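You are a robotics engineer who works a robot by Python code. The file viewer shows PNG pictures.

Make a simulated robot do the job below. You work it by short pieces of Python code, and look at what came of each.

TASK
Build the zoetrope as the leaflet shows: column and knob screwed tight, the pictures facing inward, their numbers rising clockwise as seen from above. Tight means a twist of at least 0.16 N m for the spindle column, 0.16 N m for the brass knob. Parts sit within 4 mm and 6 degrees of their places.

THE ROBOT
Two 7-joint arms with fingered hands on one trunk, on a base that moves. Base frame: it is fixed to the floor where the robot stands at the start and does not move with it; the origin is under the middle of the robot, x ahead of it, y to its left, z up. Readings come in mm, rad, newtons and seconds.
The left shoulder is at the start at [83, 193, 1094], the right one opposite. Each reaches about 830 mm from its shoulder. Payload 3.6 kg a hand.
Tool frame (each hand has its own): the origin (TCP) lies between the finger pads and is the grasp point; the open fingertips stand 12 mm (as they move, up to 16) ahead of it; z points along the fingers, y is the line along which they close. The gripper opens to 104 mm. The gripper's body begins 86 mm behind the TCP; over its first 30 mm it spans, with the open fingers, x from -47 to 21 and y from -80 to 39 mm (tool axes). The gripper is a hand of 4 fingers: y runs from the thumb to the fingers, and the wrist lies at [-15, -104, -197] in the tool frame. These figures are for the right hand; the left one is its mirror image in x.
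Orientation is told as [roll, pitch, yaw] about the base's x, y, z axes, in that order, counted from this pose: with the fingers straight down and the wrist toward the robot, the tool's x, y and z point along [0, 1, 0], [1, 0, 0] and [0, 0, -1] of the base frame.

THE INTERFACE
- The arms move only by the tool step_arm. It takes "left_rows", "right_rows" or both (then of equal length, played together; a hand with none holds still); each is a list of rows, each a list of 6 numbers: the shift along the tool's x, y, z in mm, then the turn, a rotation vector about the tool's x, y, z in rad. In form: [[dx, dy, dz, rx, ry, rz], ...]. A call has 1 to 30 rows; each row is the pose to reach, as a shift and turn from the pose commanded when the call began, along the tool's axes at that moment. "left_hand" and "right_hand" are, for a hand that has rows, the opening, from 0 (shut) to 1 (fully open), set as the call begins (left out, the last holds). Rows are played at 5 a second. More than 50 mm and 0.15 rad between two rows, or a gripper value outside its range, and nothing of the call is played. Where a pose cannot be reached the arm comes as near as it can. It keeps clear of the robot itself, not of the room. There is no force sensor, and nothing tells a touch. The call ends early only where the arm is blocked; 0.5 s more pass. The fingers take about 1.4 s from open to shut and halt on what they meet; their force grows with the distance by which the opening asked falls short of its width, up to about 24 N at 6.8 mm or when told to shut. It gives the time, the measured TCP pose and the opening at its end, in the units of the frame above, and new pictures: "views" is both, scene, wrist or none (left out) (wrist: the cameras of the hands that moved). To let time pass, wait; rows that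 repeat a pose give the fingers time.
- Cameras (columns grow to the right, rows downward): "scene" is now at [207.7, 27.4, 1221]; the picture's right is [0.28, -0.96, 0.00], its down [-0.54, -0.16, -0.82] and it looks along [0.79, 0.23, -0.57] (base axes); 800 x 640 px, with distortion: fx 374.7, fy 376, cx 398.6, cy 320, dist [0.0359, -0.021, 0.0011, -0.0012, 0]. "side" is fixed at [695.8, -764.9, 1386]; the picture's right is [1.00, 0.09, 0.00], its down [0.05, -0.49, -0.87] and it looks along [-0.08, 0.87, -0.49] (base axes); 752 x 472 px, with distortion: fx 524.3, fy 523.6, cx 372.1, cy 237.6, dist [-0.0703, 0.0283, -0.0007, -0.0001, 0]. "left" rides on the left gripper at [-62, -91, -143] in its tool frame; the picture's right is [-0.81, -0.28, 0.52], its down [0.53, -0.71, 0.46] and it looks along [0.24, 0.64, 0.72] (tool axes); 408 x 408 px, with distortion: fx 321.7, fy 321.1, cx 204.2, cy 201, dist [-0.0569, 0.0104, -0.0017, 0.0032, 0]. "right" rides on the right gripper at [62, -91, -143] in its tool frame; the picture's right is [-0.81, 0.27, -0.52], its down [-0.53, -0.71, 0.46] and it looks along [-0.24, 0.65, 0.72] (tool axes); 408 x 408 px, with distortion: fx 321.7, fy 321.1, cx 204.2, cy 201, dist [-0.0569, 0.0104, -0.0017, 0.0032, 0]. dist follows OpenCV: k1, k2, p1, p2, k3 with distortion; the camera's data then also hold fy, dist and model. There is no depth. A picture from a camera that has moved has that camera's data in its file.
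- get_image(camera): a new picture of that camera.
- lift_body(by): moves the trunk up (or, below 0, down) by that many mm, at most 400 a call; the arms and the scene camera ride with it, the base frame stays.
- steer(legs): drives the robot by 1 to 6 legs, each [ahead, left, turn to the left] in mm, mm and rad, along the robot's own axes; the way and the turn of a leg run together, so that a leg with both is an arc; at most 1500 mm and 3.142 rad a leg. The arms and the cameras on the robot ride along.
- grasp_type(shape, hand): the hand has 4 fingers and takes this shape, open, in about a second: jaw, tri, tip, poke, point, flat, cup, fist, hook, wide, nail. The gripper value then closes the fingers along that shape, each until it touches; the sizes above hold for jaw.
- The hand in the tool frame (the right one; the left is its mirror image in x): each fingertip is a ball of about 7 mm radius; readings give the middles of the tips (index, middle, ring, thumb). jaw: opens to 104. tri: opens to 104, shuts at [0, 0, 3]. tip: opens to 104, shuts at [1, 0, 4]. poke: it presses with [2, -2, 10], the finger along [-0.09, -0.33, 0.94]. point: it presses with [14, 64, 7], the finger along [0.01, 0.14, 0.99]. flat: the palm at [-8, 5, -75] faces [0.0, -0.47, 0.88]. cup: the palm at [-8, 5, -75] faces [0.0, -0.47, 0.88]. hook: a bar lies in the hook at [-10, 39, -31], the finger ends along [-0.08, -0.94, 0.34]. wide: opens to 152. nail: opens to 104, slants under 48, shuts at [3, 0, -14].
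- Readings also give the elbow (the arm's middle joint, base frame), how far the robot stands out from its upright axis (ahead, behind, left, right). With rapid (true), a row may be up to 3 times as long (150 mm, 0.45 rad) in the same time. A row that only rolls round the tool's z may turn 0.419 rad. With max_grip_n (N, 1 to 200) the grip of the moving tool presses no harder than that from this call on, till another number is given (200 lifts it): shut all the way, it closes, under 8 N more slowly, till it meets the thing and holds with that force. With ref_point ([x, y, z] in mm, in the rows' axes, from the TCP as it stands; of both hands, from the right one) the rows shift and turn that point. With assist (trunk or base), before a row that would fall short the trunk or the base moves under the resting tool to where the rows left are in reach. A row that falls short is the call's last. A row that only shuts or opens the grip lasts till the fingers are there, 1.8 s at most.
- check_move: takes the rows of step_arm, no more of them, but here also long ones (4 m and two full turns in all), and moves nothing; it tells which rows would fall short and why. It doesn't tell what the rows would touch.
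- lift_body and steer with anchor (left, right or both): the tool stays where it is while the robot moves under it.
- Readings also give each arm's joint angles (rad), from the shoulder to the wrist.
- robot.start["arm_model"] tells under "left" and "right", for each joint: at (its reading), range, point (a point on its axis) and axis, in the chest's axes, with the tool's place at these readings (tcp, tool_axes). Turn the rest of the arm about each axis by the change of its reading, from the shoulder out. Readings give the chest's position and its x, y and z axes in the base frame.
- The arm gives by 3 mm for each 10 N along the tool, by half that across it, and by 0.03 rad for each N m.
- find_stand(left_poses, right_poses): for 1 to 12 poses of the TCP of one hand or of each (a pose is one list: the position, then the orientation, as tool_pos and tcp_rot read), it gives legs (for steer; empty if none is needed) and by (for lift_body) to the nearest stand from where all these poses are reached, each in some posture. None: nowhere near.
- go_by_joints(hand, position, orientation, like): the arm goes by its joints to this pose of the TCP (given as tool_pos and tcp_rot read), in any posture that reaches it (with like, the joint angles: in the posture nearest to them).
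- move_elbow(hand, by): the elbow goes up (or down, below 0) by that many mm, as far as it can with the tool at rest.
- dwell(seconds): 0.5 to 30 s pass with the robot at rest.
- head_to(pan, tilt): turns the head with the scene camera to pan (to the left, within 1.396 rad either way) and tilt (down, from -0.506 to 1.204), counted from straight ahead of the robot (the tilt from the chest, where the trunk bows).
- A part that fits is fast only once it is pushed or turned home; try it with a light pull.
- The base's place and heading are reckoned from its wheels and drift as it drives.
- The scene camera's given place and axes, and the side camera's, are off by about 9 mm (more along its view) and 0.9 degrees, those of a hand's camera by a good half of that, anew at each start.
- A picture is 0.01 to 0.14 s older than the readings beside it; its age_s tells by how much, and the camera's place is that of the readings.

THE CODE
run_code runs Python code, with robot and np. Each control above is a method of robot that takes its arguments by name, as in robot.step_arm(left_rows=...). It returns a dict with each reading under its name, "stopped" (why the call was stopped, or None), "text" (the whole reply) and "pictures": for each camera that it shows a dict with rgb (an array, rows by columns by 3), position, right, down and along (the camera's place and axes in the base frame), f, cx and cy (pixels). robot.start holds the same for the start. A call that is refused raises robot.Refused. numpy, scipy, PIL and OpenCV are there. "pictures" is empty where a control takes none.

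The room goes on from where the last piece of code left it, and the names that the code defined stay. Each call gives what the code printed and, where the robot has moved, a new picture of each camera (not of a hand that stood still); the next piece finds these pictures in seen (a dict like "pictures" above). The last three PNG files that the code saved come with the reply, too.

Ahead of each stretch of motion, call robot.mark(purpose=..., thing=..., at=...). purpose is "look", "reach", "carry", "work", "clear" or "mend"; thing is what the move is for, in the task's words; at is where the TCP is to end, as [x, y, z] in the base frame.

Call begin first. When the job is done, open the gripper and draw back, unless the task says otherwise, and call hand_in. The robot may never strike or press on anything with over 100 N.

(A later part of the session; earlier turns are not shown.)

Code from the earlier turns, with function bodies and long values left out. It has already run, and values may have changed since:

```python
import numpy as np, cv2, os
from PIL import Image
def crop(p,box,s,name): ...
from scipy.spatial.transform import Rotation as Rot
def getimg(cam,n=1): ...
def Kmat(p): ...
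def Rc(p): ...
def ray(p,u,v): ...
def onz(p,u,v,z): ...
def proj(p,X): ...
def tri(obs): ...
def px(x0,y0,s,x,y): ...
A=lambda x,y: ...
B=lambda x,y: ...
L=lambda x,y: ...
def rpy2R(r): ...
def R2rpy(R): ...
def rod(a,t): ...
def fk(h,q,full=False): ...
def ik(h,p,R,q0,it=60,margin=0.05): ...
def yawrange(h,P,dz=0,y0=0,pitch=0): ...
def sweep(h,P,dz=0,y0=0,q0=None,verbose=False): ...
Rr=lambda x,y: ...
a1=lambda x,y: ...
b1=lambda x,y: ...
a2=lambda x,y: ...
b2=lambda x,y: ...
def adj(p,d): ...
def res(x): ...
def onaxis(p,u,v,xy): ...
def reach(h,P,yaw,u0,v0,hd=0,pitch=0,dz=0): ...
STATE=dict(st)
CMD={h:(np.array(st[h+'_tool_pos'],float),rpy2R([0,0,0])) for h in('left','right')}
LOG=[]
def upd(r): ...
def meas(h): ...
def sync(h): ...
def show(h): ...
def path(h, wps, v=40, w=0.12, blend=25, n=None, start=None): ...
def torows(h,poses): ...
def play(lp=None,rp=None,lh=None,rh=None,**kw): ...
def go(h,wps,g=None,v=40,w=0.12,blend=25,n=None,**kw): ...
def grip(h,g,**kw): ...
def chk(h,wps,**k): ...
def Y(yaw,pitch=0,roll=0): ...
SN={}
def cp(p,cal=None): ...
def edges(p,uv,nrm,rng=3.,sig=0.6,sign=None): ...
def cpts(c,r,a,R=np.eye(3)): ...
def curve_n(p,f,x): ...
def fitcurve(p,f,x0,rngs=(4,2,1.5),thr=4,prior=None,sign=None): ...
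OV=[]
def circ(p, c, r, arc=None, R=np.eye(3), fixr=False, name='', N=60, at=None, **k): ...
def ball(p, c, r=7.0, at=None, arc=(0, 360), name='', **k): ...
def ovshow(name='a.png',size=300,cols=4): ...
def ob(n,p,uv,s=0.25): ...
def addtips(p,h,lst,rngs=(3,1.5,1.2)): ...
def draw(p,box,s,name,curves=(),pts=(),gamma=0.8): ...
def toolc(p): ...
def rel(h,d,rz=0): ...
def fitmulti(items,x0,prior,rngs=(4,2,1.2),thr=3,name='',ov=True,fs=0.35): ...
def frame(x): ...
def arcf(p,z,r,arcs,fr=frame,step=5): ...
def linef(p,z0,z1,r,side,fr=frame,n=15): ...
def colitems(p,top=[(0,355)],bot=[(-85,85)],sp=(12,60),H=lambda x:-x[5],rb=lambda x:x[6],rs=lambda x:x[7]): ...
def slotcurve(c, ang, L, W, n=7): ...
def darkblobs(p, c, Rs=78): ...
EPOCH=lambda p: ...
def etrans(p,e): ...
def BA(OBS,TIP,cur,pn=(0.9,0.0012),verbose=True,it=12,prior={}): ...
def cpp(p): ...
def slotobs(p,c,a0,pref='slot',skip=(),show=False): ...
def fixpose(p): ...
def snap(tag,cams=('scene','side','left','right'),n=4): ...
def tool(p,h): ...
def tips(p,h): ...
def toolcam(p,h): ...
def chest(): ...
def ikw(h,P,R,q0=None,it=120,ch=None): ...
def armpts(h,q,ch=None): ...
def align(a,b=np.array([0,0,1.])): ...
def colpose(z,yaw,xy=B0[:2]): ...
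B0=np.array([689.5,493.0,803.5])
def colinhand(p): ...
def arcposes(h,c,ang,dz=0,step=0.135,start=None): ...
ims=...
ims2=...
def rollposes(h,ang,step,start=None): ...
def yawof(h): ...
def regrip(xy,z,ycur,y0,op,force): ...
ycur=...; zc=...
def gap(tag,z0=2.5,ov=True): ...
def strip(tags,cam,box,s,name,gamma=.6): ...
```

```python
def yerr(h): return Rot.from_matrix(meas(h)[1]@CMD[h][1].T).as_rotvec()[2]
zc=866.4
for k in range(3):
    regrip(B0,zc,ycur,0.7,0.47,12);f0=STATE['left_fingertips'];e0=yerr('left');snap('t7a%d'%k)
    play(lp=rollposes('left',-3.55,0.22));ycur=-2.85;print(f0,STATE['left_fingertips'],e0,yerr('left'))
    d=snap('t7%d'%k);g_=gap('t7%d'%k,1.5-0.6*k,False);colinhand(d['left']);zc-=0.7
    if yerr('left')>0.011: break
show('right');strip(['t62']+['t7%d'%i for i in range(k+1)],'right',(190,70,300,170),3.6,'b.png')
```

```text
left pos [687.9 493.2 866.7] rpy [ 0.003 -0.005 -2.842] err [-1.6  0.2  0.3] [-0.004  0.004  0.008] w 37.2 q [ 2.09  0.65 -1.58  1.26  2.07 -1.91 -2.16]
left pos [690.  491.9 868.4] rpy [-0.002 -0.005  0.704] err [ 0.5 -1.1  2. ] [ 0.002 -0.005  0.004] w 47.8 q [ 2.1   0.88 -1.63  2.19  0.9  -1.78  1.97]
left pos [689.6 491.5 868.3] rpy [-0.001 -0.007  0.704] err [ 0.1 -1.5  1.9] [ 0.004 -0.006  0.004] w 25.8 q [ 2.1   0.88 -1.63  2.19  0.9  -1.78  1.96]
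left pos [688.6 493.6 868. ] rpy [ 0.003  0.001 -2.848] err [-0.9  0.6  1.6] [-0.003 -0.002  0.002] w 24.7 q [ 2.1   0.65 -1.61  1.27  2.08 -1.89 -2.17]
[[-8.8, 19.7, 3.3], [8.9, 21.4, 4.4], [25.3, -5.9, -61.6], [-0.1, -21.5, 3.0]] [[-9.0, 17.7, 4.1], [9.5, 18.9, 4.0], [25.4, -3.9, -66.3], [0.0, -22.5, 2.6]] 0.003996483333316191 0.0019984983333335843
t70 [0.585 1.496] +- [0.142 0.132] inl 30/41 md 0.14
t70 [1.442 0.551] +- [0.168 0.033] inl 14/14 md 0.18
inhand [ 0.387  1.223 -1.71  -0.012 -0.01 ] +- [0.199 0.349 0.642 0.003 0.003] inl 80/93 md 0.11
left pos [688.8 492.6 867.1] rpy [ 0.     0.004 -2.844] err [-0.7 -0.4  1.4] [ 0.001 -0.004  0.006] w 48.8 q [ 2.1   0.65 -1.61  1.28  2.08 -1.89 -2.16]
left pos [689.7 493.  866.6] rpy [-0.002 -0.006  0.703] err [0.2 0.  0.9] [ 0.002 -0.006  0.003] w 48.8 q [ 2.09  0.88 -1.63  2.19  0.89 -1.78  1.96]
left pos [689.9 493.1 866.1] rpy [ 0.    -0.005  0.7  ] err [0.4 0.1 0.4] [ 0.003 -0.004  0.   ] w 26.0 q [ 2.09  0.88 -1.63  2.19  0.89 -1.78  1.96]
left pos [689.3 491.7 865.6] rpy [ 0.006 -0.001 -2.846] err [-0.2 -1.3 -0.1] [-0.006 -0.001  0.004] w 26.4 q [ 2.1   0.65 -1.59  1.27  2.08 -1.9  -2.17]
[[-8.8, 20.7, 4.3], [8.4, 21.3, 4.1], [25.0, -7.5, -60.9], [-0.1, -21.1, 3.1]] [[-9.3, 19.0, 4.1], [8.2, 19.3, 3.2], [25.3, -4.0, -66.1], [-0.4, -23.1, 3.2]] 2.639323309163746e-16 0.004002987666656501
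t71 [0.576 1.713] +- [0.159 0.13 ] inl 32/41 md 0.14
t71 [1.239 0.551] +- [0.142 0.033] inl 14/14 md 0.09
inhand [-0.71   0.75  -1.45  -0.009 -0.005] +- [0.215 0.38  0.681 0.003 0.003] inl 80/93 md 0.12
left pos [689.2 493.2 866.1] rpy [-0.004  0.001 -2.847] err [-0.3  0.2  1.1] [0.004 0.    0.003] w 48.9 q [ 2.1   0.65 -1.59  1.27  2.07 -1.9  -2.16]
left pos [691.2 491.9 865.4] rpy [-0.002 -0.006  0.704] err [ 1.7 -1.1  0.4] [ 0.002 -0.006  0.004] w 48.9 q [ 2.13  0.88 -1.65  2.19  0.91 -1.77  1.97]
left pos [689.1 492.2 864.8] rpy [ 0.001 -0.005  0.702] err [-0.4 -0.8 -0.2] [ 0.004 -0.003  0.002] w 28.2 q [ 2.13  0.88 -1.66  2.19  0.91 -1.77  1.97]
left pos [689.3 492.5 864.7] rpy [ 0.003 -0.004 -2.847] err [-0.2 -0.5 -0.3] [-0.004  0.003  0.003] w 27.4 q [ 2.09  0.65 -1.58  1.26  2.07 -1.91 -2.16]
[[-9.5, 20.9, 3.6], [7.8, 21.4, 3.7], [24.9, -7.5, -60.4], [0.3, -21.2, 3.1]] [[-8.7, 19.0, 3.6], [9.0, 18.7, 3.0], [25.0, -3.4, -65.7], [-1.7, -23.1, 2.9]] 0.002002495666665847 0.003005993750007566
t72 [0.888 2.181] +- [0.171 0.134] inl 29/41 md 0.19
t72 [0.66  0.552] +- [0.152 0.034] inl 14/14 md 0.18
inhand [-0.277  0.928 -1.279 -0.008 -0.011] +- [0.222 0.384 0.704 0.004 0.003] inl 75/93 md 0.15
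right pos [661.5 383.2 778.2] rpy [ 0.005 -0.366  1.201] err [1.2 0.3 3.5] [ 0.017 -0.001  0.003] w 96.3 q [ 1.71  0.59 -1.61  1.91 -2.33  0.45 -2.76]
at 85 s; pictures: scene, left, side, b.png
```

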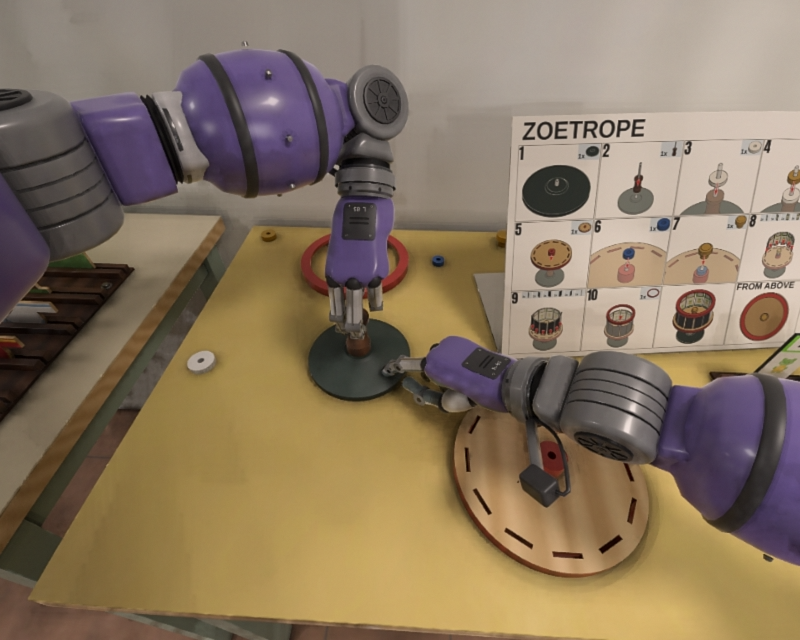

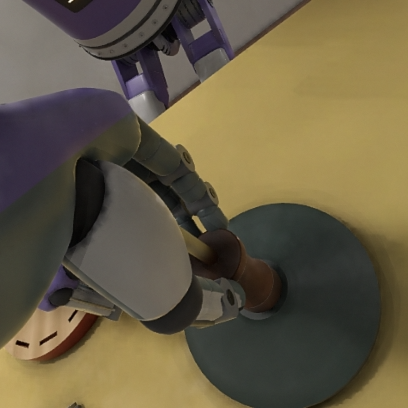

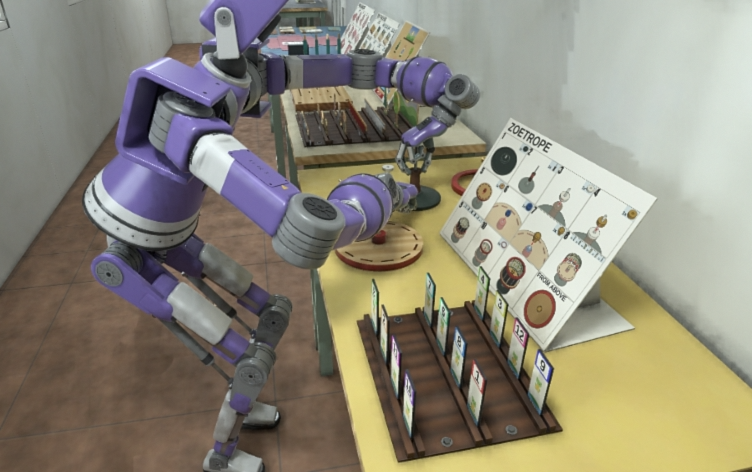

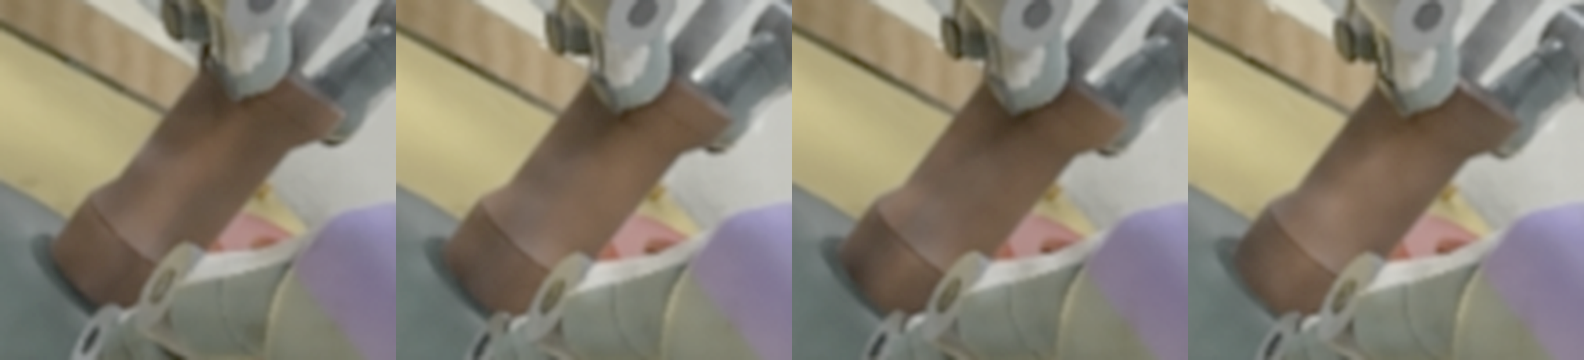

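```python
def stroke(tag,parts,force=12,xy=None,z=None,op=0.47,y0=0.7,lim=0.011):
    global ycur
    regrip(B0 if xy is None else xy,zc if z is None else z,ycur,y0,op,force);ycur=y0;tags=[tag+'a'];snap(tags[0]);print('  ',STATE['left_fingertips'])
    for i,a in enumerate(parts):
        play(lp=rollposes('left',-a,0.22));ycur-=a;tags.append(tag+str(i));snap(tags[-1]);print('  ',STATE['left_fingertips'],round(yerr('left'),4))
        if yerr('left')>lim: break
    return tags
print(zc);tags=stroke('t8',[1.2,1.2,1.15])
for t_ in tags: gap(t_,0.5,False)
show('right');strip(tags,'right',(190,70,300,170),3.6,'b.png')
```

```text
864.2999999999998
left pos [688.5 493.2 864.4] rpy [-0.005 -0.001 -2.844] err [-1.   0.2  0.1] [0.004 0.002 0.006] w 48.5 q [ 2.09  0.65 -1.58  1.27  2.07 -1.9  -2.16]
left pos [688.4 492.8 864.8] rpy [-0.002 -0.006  0.698] err [-1.1 -0.2  0.5] [ 0.002 -0.006 -0.002] w 48.5 q [ 2.11  0.88 -1.64  2.2   0.9  -1.77  1.97]
left pos [688.5 493.  864.5] rpy [-0.001 -0.005  0.698] err [-1.   0.   0.2] [ 0.003 -0.004 -0.002] w 27.2 q [ 2.11  0.88 -1.64  2.2   0.9  -1.77  1.96]
   [[-10.1, 21.1, 3.5], [8.0, 21.6, 2.7], [25.5, -6.7, -61.0], [-0.1, -20.7, 3.0]]
left pos [689.2 492.5 864.7] rpy [ 0.003 -0.004 -0.499] err [-0.3 -0.5  0.4] [ 0.001 -0.005  0.001] w 26.9 q [ 2.14  1.22 -1.68  2.16  1.18 -0.9   0.56]
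   [[-8.8, 19.3, 4.1], [9.7, 21.8, 2.9], [24.8, -4.1, -66.1], [-4.0, -20.0, 3.0]] 0.001
left pos [686.6 493.1 864.2] rpy [-0.002 -0.004 -1.695] err [-2.9  0.1 -0.1] [-0.004  0.003  0.005] w 23.2 q [ 2.09  1.02 -1.6   1.64  2.14 -1.23 -1.22]
   [[-8.5, 11.9, 2.3], [7.9, 20.2, 3.2], [24.8, -4.1, -66.1], [-5.6, -17.0, 1.5]] 0.005
left pos [688.9 498.1 864.7] rpy [ 0.005  0.001 -2.842] err [-0.6  5.1  0.4] [-0.004 -0.002  0.008] w 12.5 q [ 2.1   0.66 -1.6   1.27  2.08 -1.89 -2.17]
   [[-7.4, 5.7, 1.2], [7.5, 12.5, 2.1], [24.8, -4.1, -66.1], [-13.1, -5.9, 0.4]] 0.008
t8a [0.938 2.155] +- [0.148 0.127] inl 33/41 md 0.17
t8a [0.524 0.551] +- [0.14  0.033] inl 14/14 md 0.10
t80 [1.012 2.245] +- [0.166 0.133] inl 31/41 md 0.23
t80 [0.483 0.551] +- [0.137 0.033] inl 13/14 md 0.10
t81 [5.785 3.517] +- [0.121 0.118] inl 34/41 md 0.11
t81 [-0.226  0.548] +- [0.188 0.034] inl 13/14 md 0.23
t82 [0.731 1.64 ] +- [0.28  0.552] inl 7/41 md 0.80
t82 [0.49 0.55] +- [0.226 0.033] inl 7/14 md 0.36
right pos [662.2 384.8 778.8] rpy [ 0.002 -0.365  1.197] err [1.9 1.9 4.1] [ 0.015 -0.004 -0.002] w 96.0 q [ 1.71  0.59 -1.6   1.91 -2.33  0.45 -2.76]
at 97 s; pictures: scene, left, side, b.png
```

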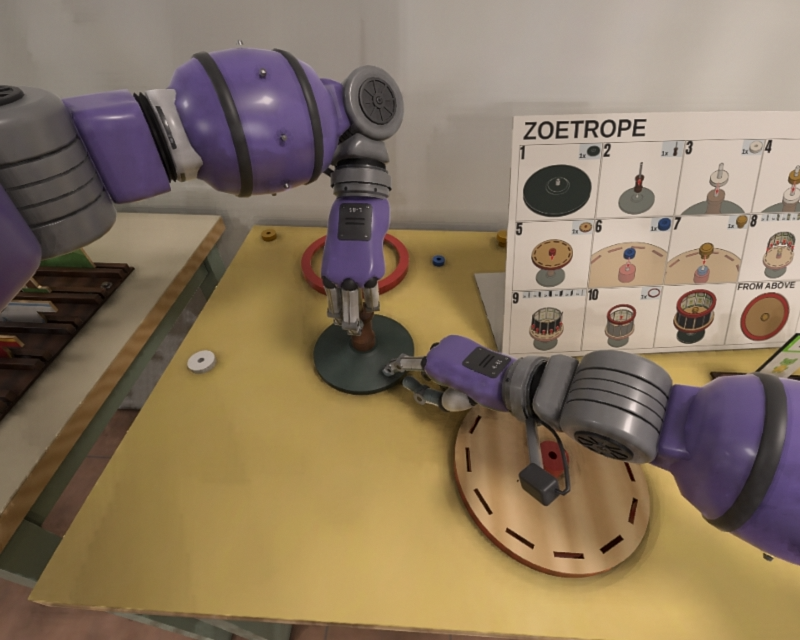

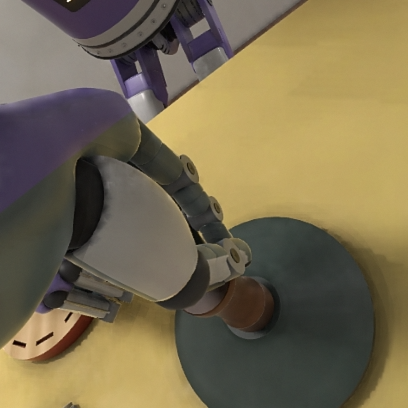

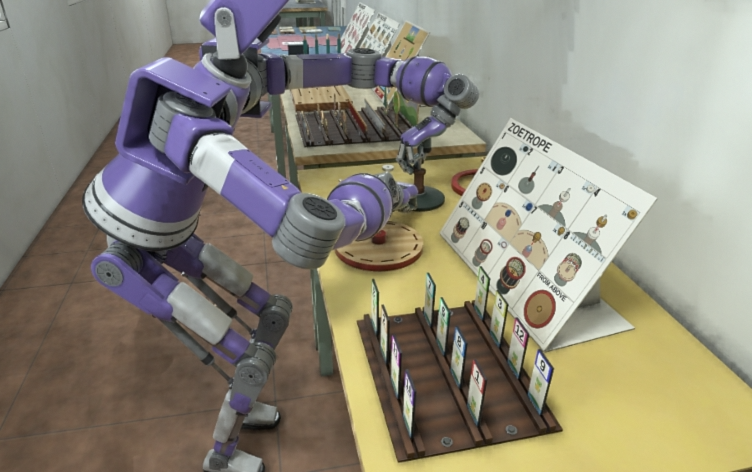

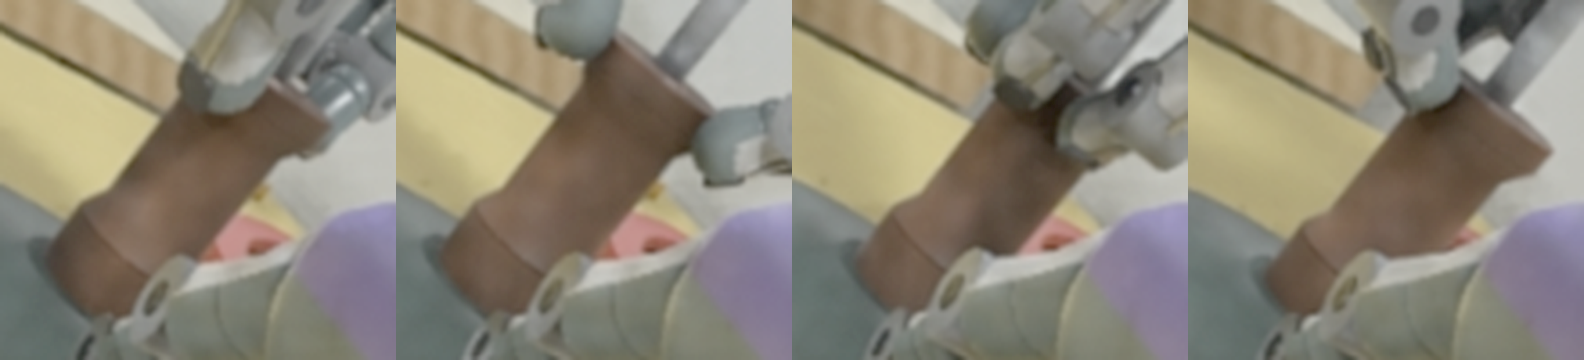

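```python
d=SN['t82']
def basefit(d,c0,views=('scene','left'),arcs={'scene':[(95,265)],'left':[(-180,180)]}):
    out=[]
    for c in views:
        out.append(circ(cp(d[c]),[c0[0],c0[1],790.3],70,arc=arcs[c],fixr=True,name='base',rngs=(6,3,1.5))[0])
    return out
for t_ in('t8a','t80','t81','t82'):
    c=circ(cp(SN[t_]['scene']),[690+(6 if t_=='t82' else 0),493-(6 if t_=='t82' else 0),790.3],70,arc=[(95,265)],fixr=True,name='base',rngs=(6,3,1.5))[0]
pm,Rm=meas('left');print(Rm.T@(np.r_[c[:2],864]-pm));OV.clear()
crop(d['left'],(140,170,330,360),5,'a.png');crop(d['scene'],(300,260,440,410),6,'b.png');crop(d['right'],(190,0,380,190),5,'c.png')
```

```text
base scene t8a [689.65 493.35 790.3 ] r 70.00 px [359.22 353.62] inl 24/29 md 0.09
base scene t80 [689.57 493.24 790.3 ] r 70.00 px [359.07 353.88] inl 24/29 md 0.10
base scene t81 [694.69 494.55 790.3 ] r 70.00 px [360.25 350.1 ] inl 23/29 md 0.13
base scene t82 [699.73 491.56 790.3 ] r 70.00 px [363.85 348.46] inl 22/29 md 0.10
[ 9.436 -8.414  0.756]
at 97 s; pictures: a.png, b.png, c.png
```

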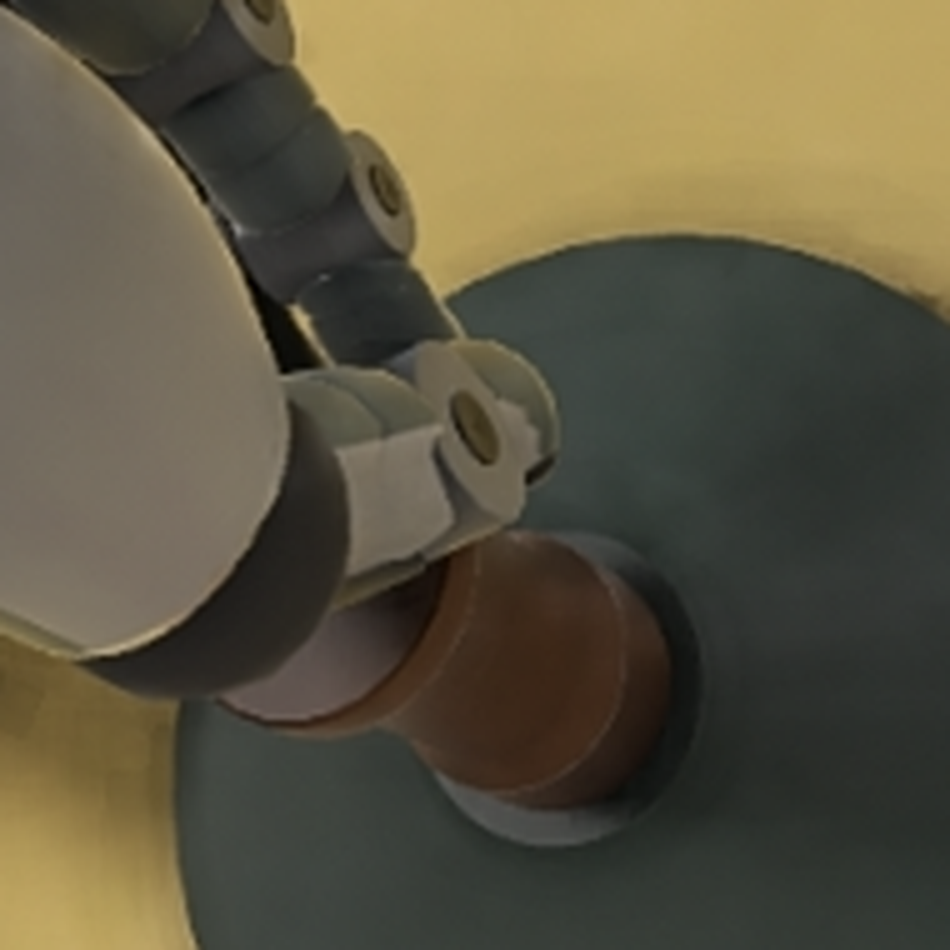

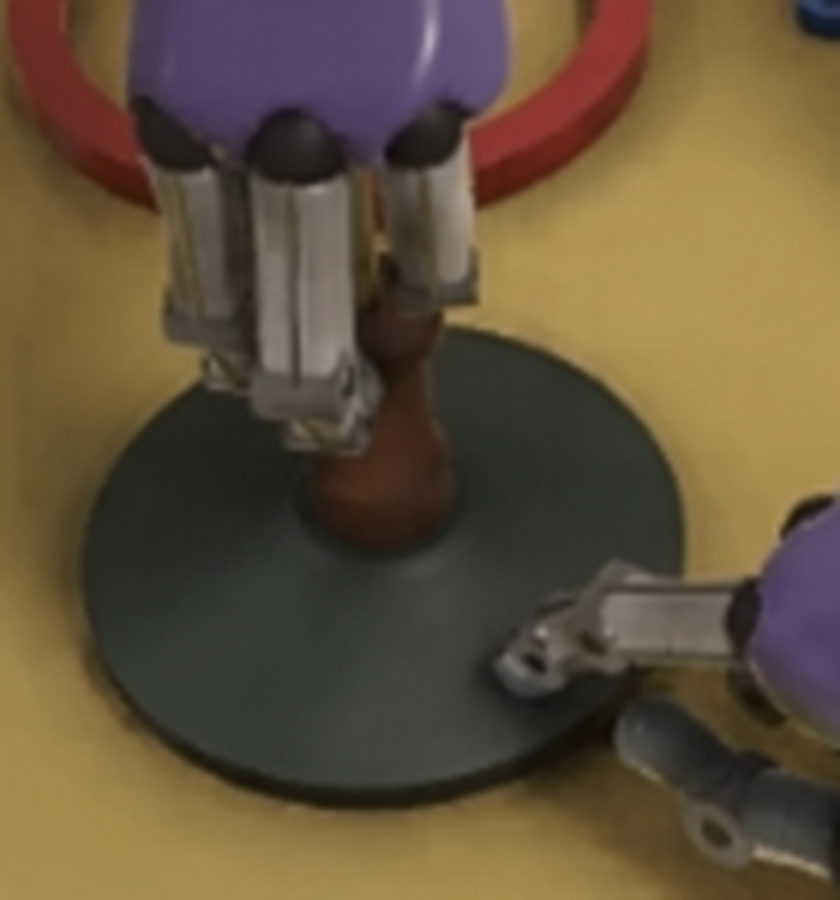

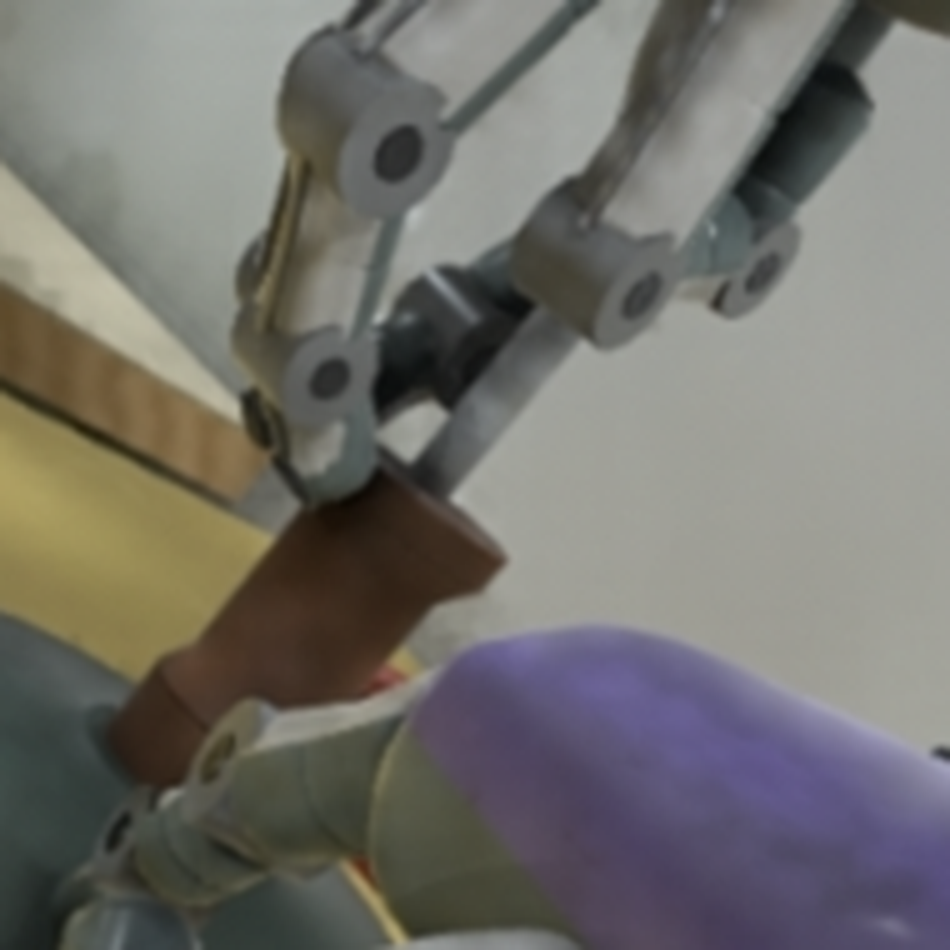

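```python
robot.mark(purpose='mend',thing='spindle column',at=[700,491.5,864])
B1=np.array([699.7,491.6,803.5])
p0,R_=CMD['left'];ps=path('left',[([B1[0],B1[1],864.3],R_)],n=5)
r=play(lp=ps,lh=0.58);print(STATE['left_fingertips'])
d=snap('t9');c=basefit(d,B1,arcs={'scene':[(95,265)],'left':[(-150,100)]});gap0=None
ovshow('a.png',400);crop(d['left'],(140,170,330,360),5,'b.png')
```

```text
left pos [699.7 489.5 865.8] rpy [ 0.002 -0.002 -2.847] err [ 0.  -2.1  1.5] [-0.003  0.001  0.003] w 63.1 q [ 2.1   0.61 -1.6   1.2   2.07 -1.91 -2.19]
[[-8.5, 36.8, 4.5], [9.0, 37.0, 4.3], [25.4, -7.2, -55.0], [1.2, -39.9, 3.2]]
base scene t9 [714.16 492.09 790.3 ] r 70.00 px [366.92 340.99] inl 19/29 md 0.10
base left t9 [700.63 491.31 790.3 ] r 70.00 px [267.66 292.7 ] inl 4/42 md 0.46
at 99 s; pictures: scene, right, left, side, a.png, b.png
```

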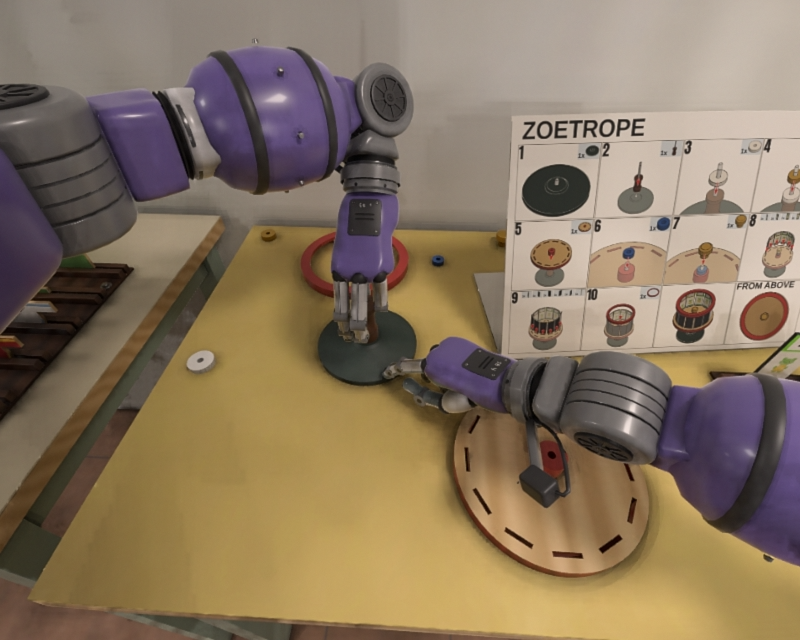

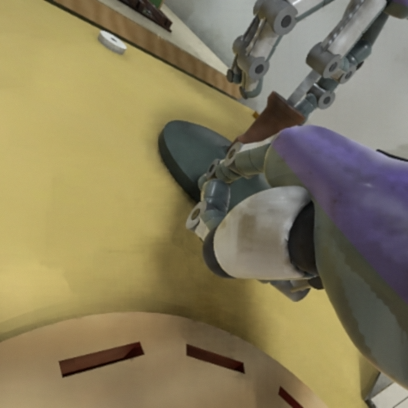

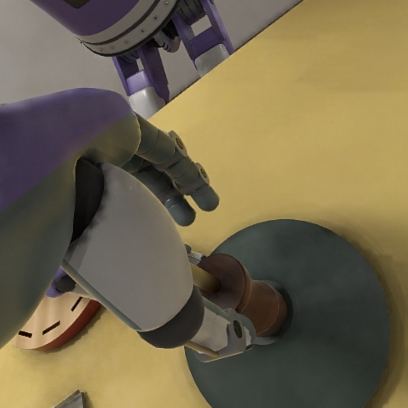

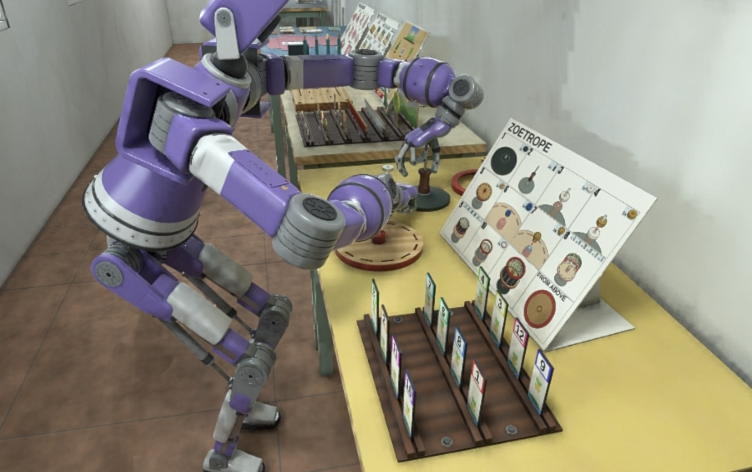

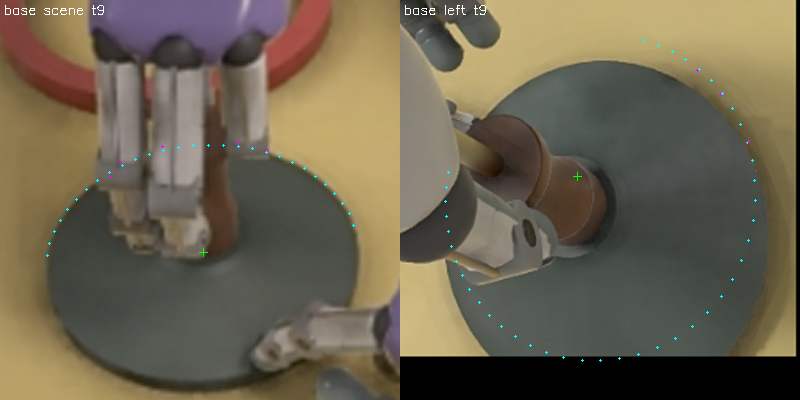

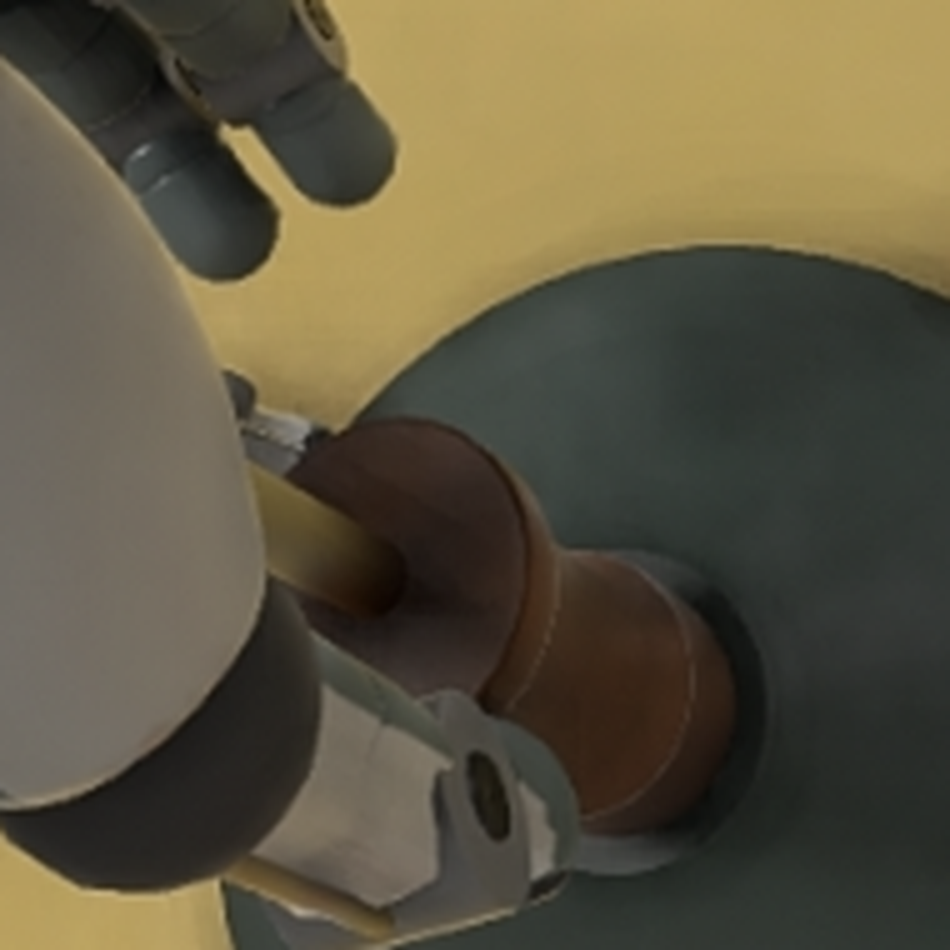

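```python
cs=basefit(d,[714,492],arcs={'scene':[(95,265)],'left':[(-150,100)]})
xx=colinhand(d['left']) if False else fitmulti(colitems(toolcam(d['left'],'left'),[(-10,170)],[(-40,85)],(4,16),-60,16.5,4),[1,15,-2,0,0],[3,3,2,.01,.01],name='inhand');ovshow('a.png',400)
pm,Rm=meas('left');print(pm+Rm@[xx[0],-xx[1],-xx[2]])
B1=np.r_[np.mean(cs,0)[:2],803.5];print(B1)
pr,Rr_=CMD['right']
lp=path('left',[([B1[0],B1[1],864.0],CMD['left'][1])],n=4);rp=path('right',[(pr+[-8,-10,20],Rr_)],n=4)
play(lp=lp,rp=rp)
play(lp=rollposes('left',0.6-ycur,0.36),lh=0.5);ycur=0.6
d=snap('t10');cs=basefit(d,B1,arcs={'scene':[(95,265)],'left':[(-150,100)]});colinhand(d['left']);OV.clear()
```

```text
base scene t9 [714.14 492.1  790.3 ] r 70.00 px [366.91 341.  ] inl 20/29 md 0.08
base left t9 [715.81 491.42 790.3 ] r 70.00 px [270.64 315.07] inl 16/42 md 0.45
inhand [ 1.489 18.414  3.118  0.004  0.049] +- [0.22  0.394 0.708 0.005 0.003] inl 57/93 md 0.23
[717.757 493.429 868.885]
[714.976 491.759 803.5  ]
left pos [715.5 491.8 863.9] rpy [ 0.001 -0.002 -2.847] err [ 0.5  0.  -0.1] [-0.002  0.002  0.003] w 60.6 q [ 2.1   0.56 -1.6   1.09  2.05 -1.94 -2.25]
right pos [653.  373.6 794.4] rpy [ 0.001 -0.348  1.2  ] err [ 0.7  0.7 -0.3] [-0.002  0.002  0.   ] w 96.1 q [ 1.74  0.64 -1.6   1.99 -2.31  0.5  -2.74]
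left pos [715.9 491.7 864.4] rpy [-0.002 -0.006  0.605] err [ 0.9 -0.1  0.4] [ 0.002 -0.006  0.005] w 51.4 q [ 2.13  0.87 -1.68  2.11  0.88 -1.66  1.84]
base scene t10 [714.15 492.14 790.3 ] r 70.00 px [367.41 342.  ] inl 27/29 md 0.09
base left t10 [715.68 491.74 790.3 ] r 70.00 px [263.95 292.24] inl 25/42 md 0.15
inhand [ 0.274  0.014 -0.652 -0.    -0.01 ] +- [0.288 0.503 0.624 0.006 0.004] inl 74/93 md 0.16
at 103 s; pictures: scene, right, left, side, a.png
```

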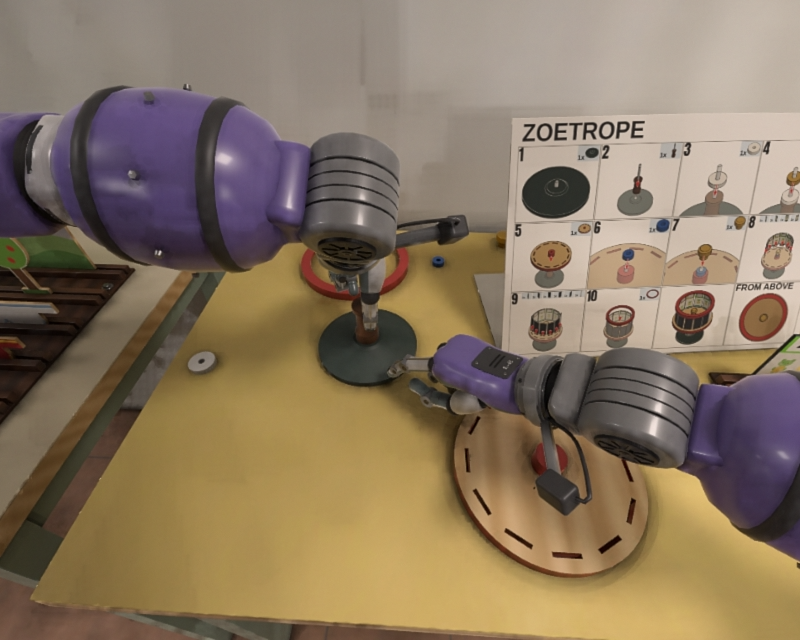

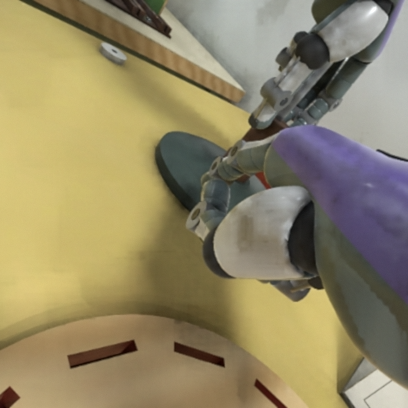

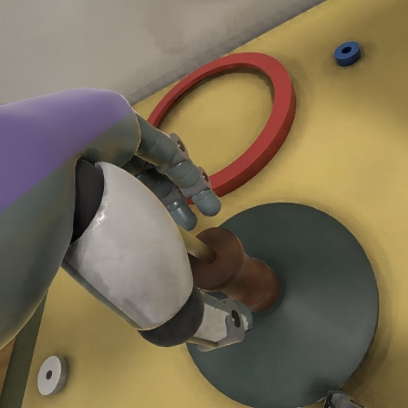

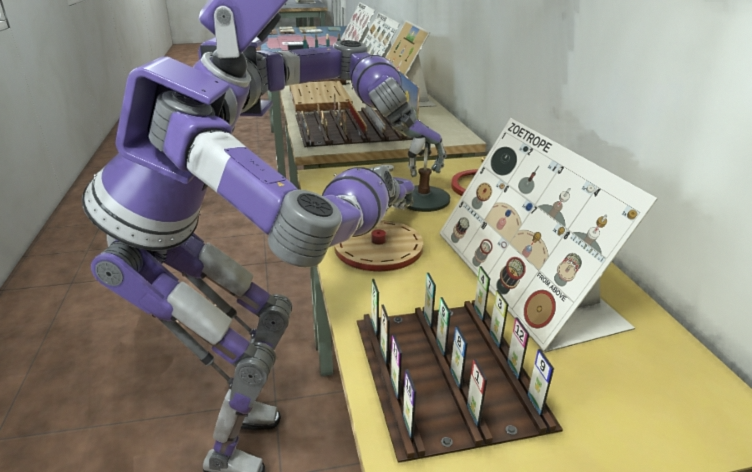

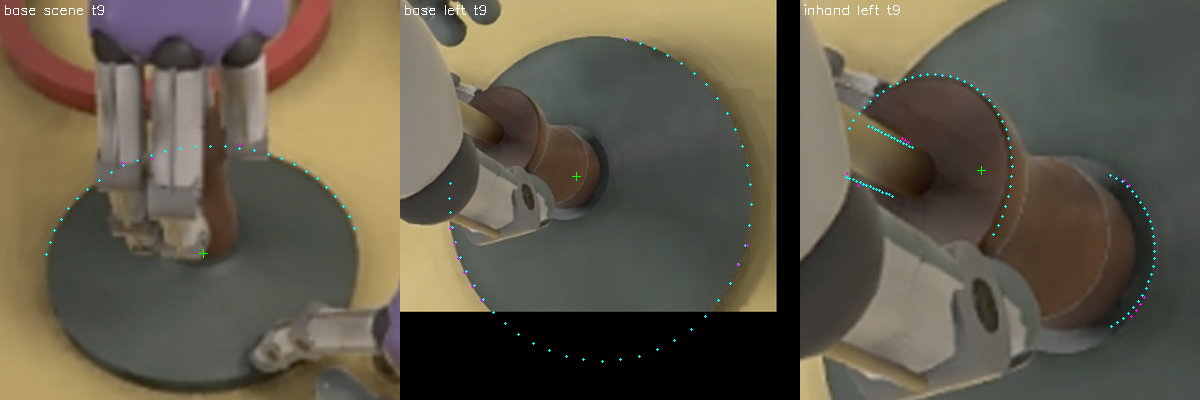

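```python
robot.mark(purpose='mend',thing='base with the spindle column',at=[679,488,864])
grip('left',0,max_grip_n=20);print(STATE['left_fingertips']);snap('t11')
p0,R_=CMD['left'];B2=np.array([679,488,803.5]);p1=np.array([B2[0],B2[1],p0[2]])
go('left',[(p0+[0,0,8],R_),(p1+[0,0,8],R_),(p1,R_)],v=10,blend=4);print(STATE['left_fingertips'])
pr,Rr_=CMD['right'];Pst=np.array([660.3,382.9,773.3])+[-10.5-1.5,-5-4,0]
go('right',[(Pst+[0,0,8],Rr_),(Pst,Rr_)],v=8,blend=3);print(STATE['right_fingertips'])
d=snap('t12');cs=basefit(d,B2,arcs={'scene':[(95,265)],'left':[(-150,100)]});colinhand(d['left']);OV.clear();show('left')
```

```text
left pos [715.8 491.4 864.3] rpy [ 0.001 -0.004  0.605] err [ 0.8 -0.4  0.3] [ 0.003 -0.003  0.005] w 24.9 q [ 2.13  0.87 -1.68  2.11  0.88 -1.66  1.84]
[[-9.6, 19.1, 4.1], [9.3, 20.1, 4.2], [25.0, -7.3, -62.2], [-0.1, -21.8, 3.0]]
left pos [684.3 487.2 875.7] rpy [-0.008 -0.019  0.605] err [ 5.3 -0.8 11.7] [ 0.004 -0.02   0.005] w 11.1 q [ 2.14  0.91 -1.67  2.25  0.88 -1.73  1.92]
[[-9.3, 14.5, 4.0], [8.8, 2.5, -0.2], [25.1, -4.2, -65.9], [-1.6, -0.1, -1.7]]
right pos [648.8 371.  775.3] rpy [ 0.003 -0.36   1.199] err [ 0.5 -2.9  2. ] [ 0.01  -0.001  0.   ] w 0.0 q [ 1.68  0.63 -1.6   1.96 -2.37  0.46 -2.75]
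[[13.8, 62.6, -0.4], [-9.5, -7.1, -56.5], [-24.9, -9.1, -62.6], [16.6, 31.1, -26.8]]
base scene t12 [692.76 490.63 790.3 ] r 70.00 px [361.61 353.47] inl 24/29 md 0.09
base left t12 [681.73 490.31 790.3 ] r 70.00 px [265.55 295.19] inl 14/42 md 0.32
inhand [-0.22  -1.001  0.452 -0.008  0.03 ] +- [0.277 0.51  0.814 0.005 0.004] inl 39/93 md 0.37
left pos [680.8 486.5 875.7] rpy [-0.005 -0.016  0.599] err [ 1.8 -1.5 11.7] [ 0.005 -0.016 -0.001] w 4.1 q [ 2.14  0.91 -1.67  2.26  0.89 -1.73  1.92]
at 108 s; pictures: scene, right, left, side
```

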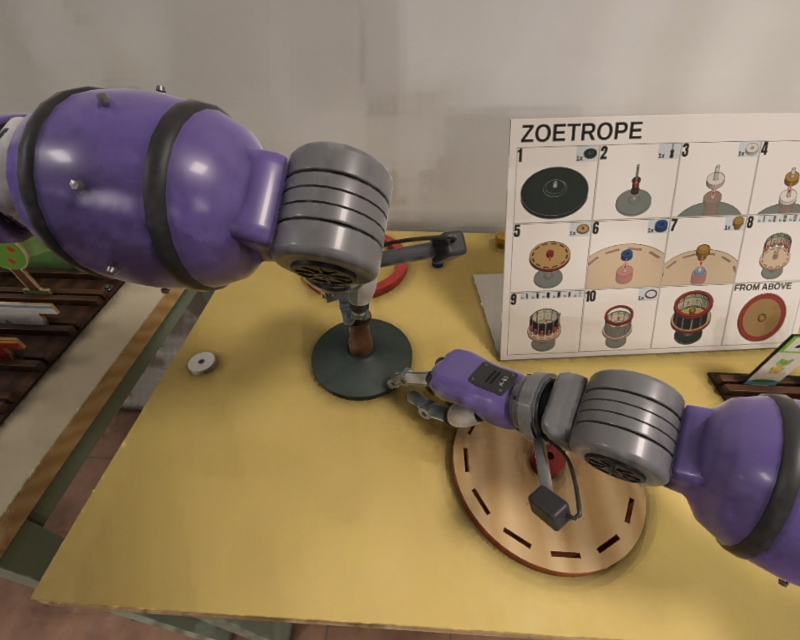

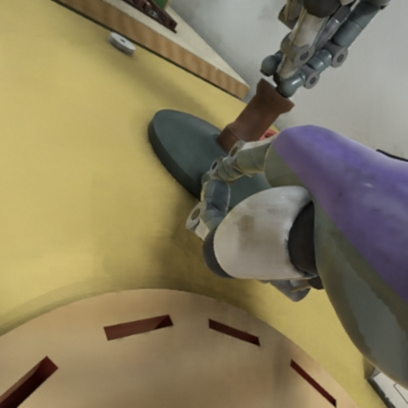

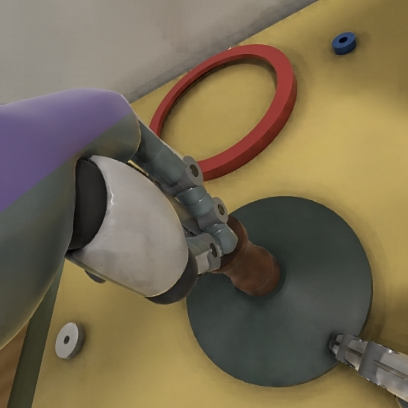

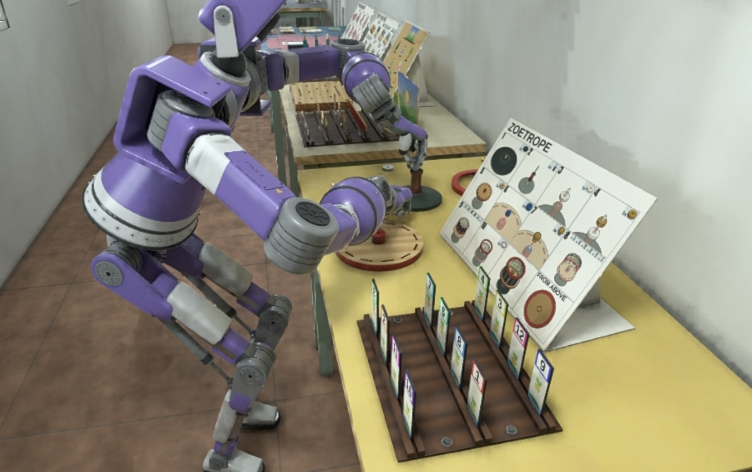

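```python
pm,Rm=meas('left');print(Rm.T@(np.array([692.8,490.6,864])-pm),STATE['left_fingertips'])
crop(d['left'],(130,150,320,340),5,'a.png');crop(d['right'],(190,0,380,190),5,'b.png');crop(d['side'],(380,110,460,220),8,'c.png')
```

```text
[-3.32  12.034 11.911] [[-9.5, 5.0, 1.4], [9.9, -1.1, -0.8], [25.1, -4.2, -65.9], [-1.6, 3.8, -2.6]]
at 108 s; pictures: a.png, b.png, c.png
```

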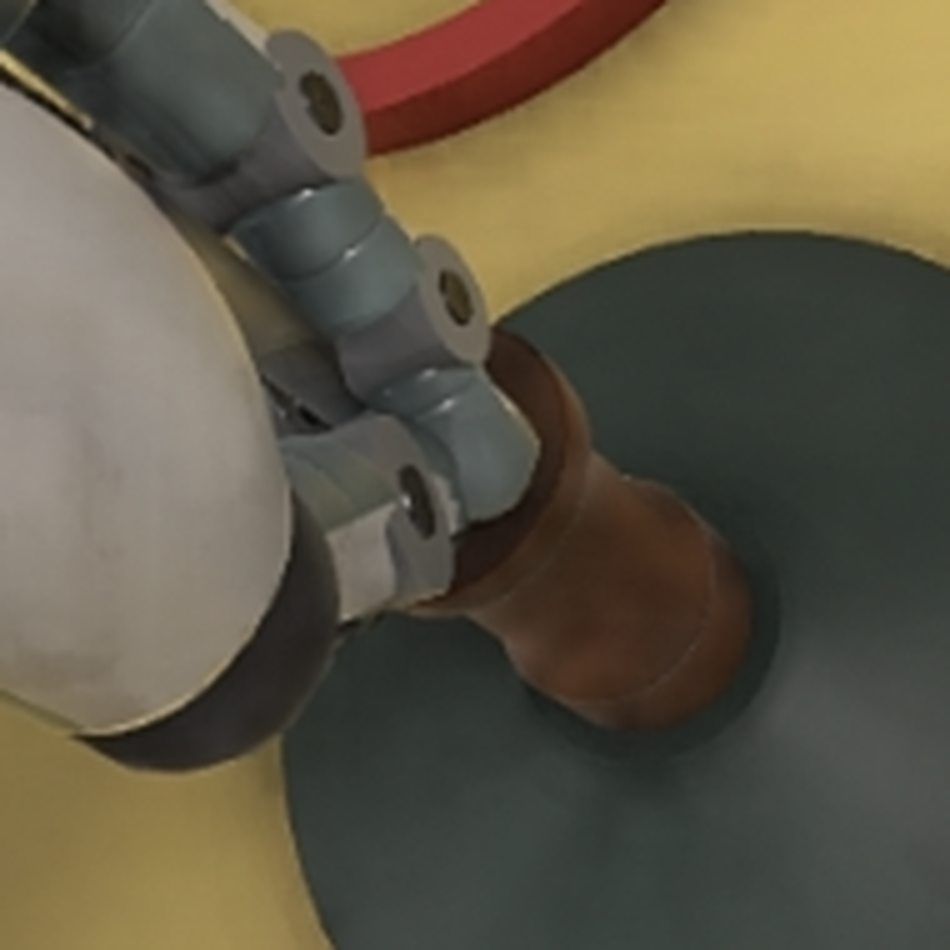

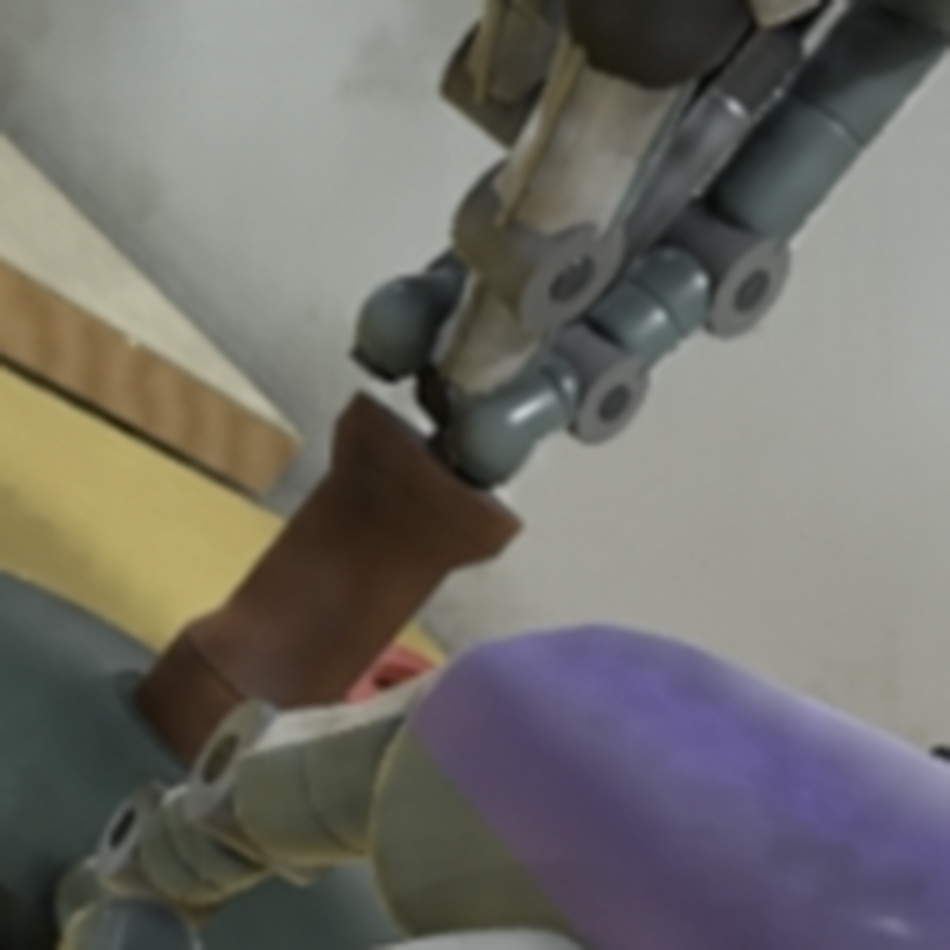

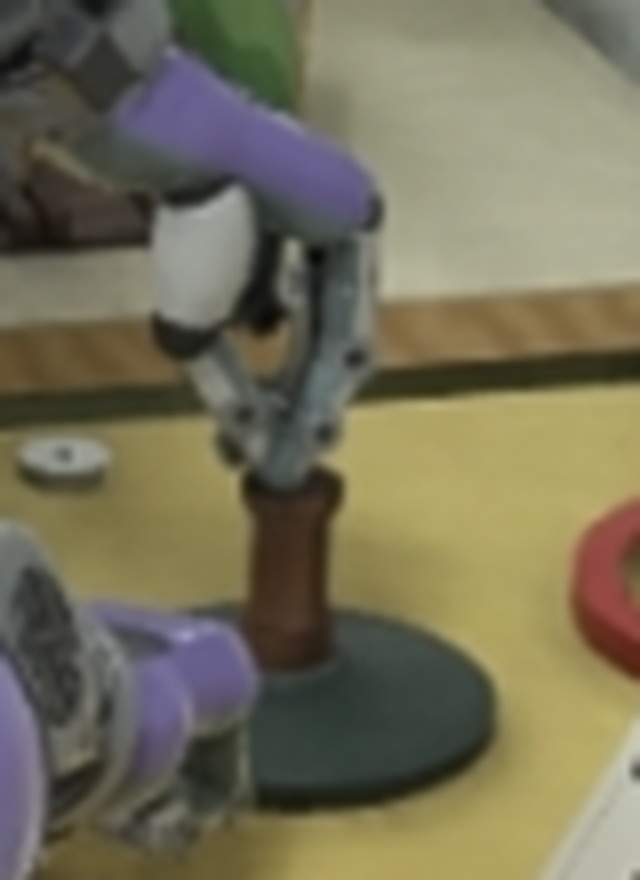

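```python
robot.mark(purpose='mend',thing='spindle column',at=[692,490,880])
p0,R_=CMD['left']
go('left',[([681.5,486.5,879],R_)],n=4);print(STATE['left_fingertips'])
grip('left',0.25,max_grip_n=5);print(STATE['left_fingertips'])
d=snap('t13');circ(cp(d['scene']),[693,490.6,790.3],70,arc=[(95,265)],fixr=True,name='base',rngs=(6,3,1.5));OV.clear()
crop(d['left'],(130,150,320,340),5,'a.png');crop(d['right'],(190,0,380,190),5,'b.png')
```

```text
left pos [680.  486.7 881.7] rpy [ 0.008 -0.001  0.604] err [-1.5  0.2  2.7] [0.007 0.004 0.004] w 0.1 q [ 2.15  0.9  -1.65  2.24  0.93 -1.75  1.9 ]
[[-9.9, 3.1, 3.8], [7.7, -3.8, 0.3], [25.1, -4.2, -65.9], [-2.8, 2.6, -1.3]]
left pos [681.4 484.9 879.1] rpy [ 0.002 -0.007  0.606] err [-0.1 -1.6  0.1] [ 0.006 -0.005  0.006] w 26.6 q [ 2.15  0.9  -1.65  2.25  0.92 -1.74  1.91]
[[-8.5, 21.3, 4.1], [9.7, 21.0, 3.4], [25.3, -7.1, -56.0], [-0.2, -21.1, 2.8]]
base scene t13 [692.74 490.65 790.3 ] r 70.00 px [362.09 353.51] inl 26/29 md 0.07
at 111 s; pictures: scene, right, left, side, a.png, b.png
```

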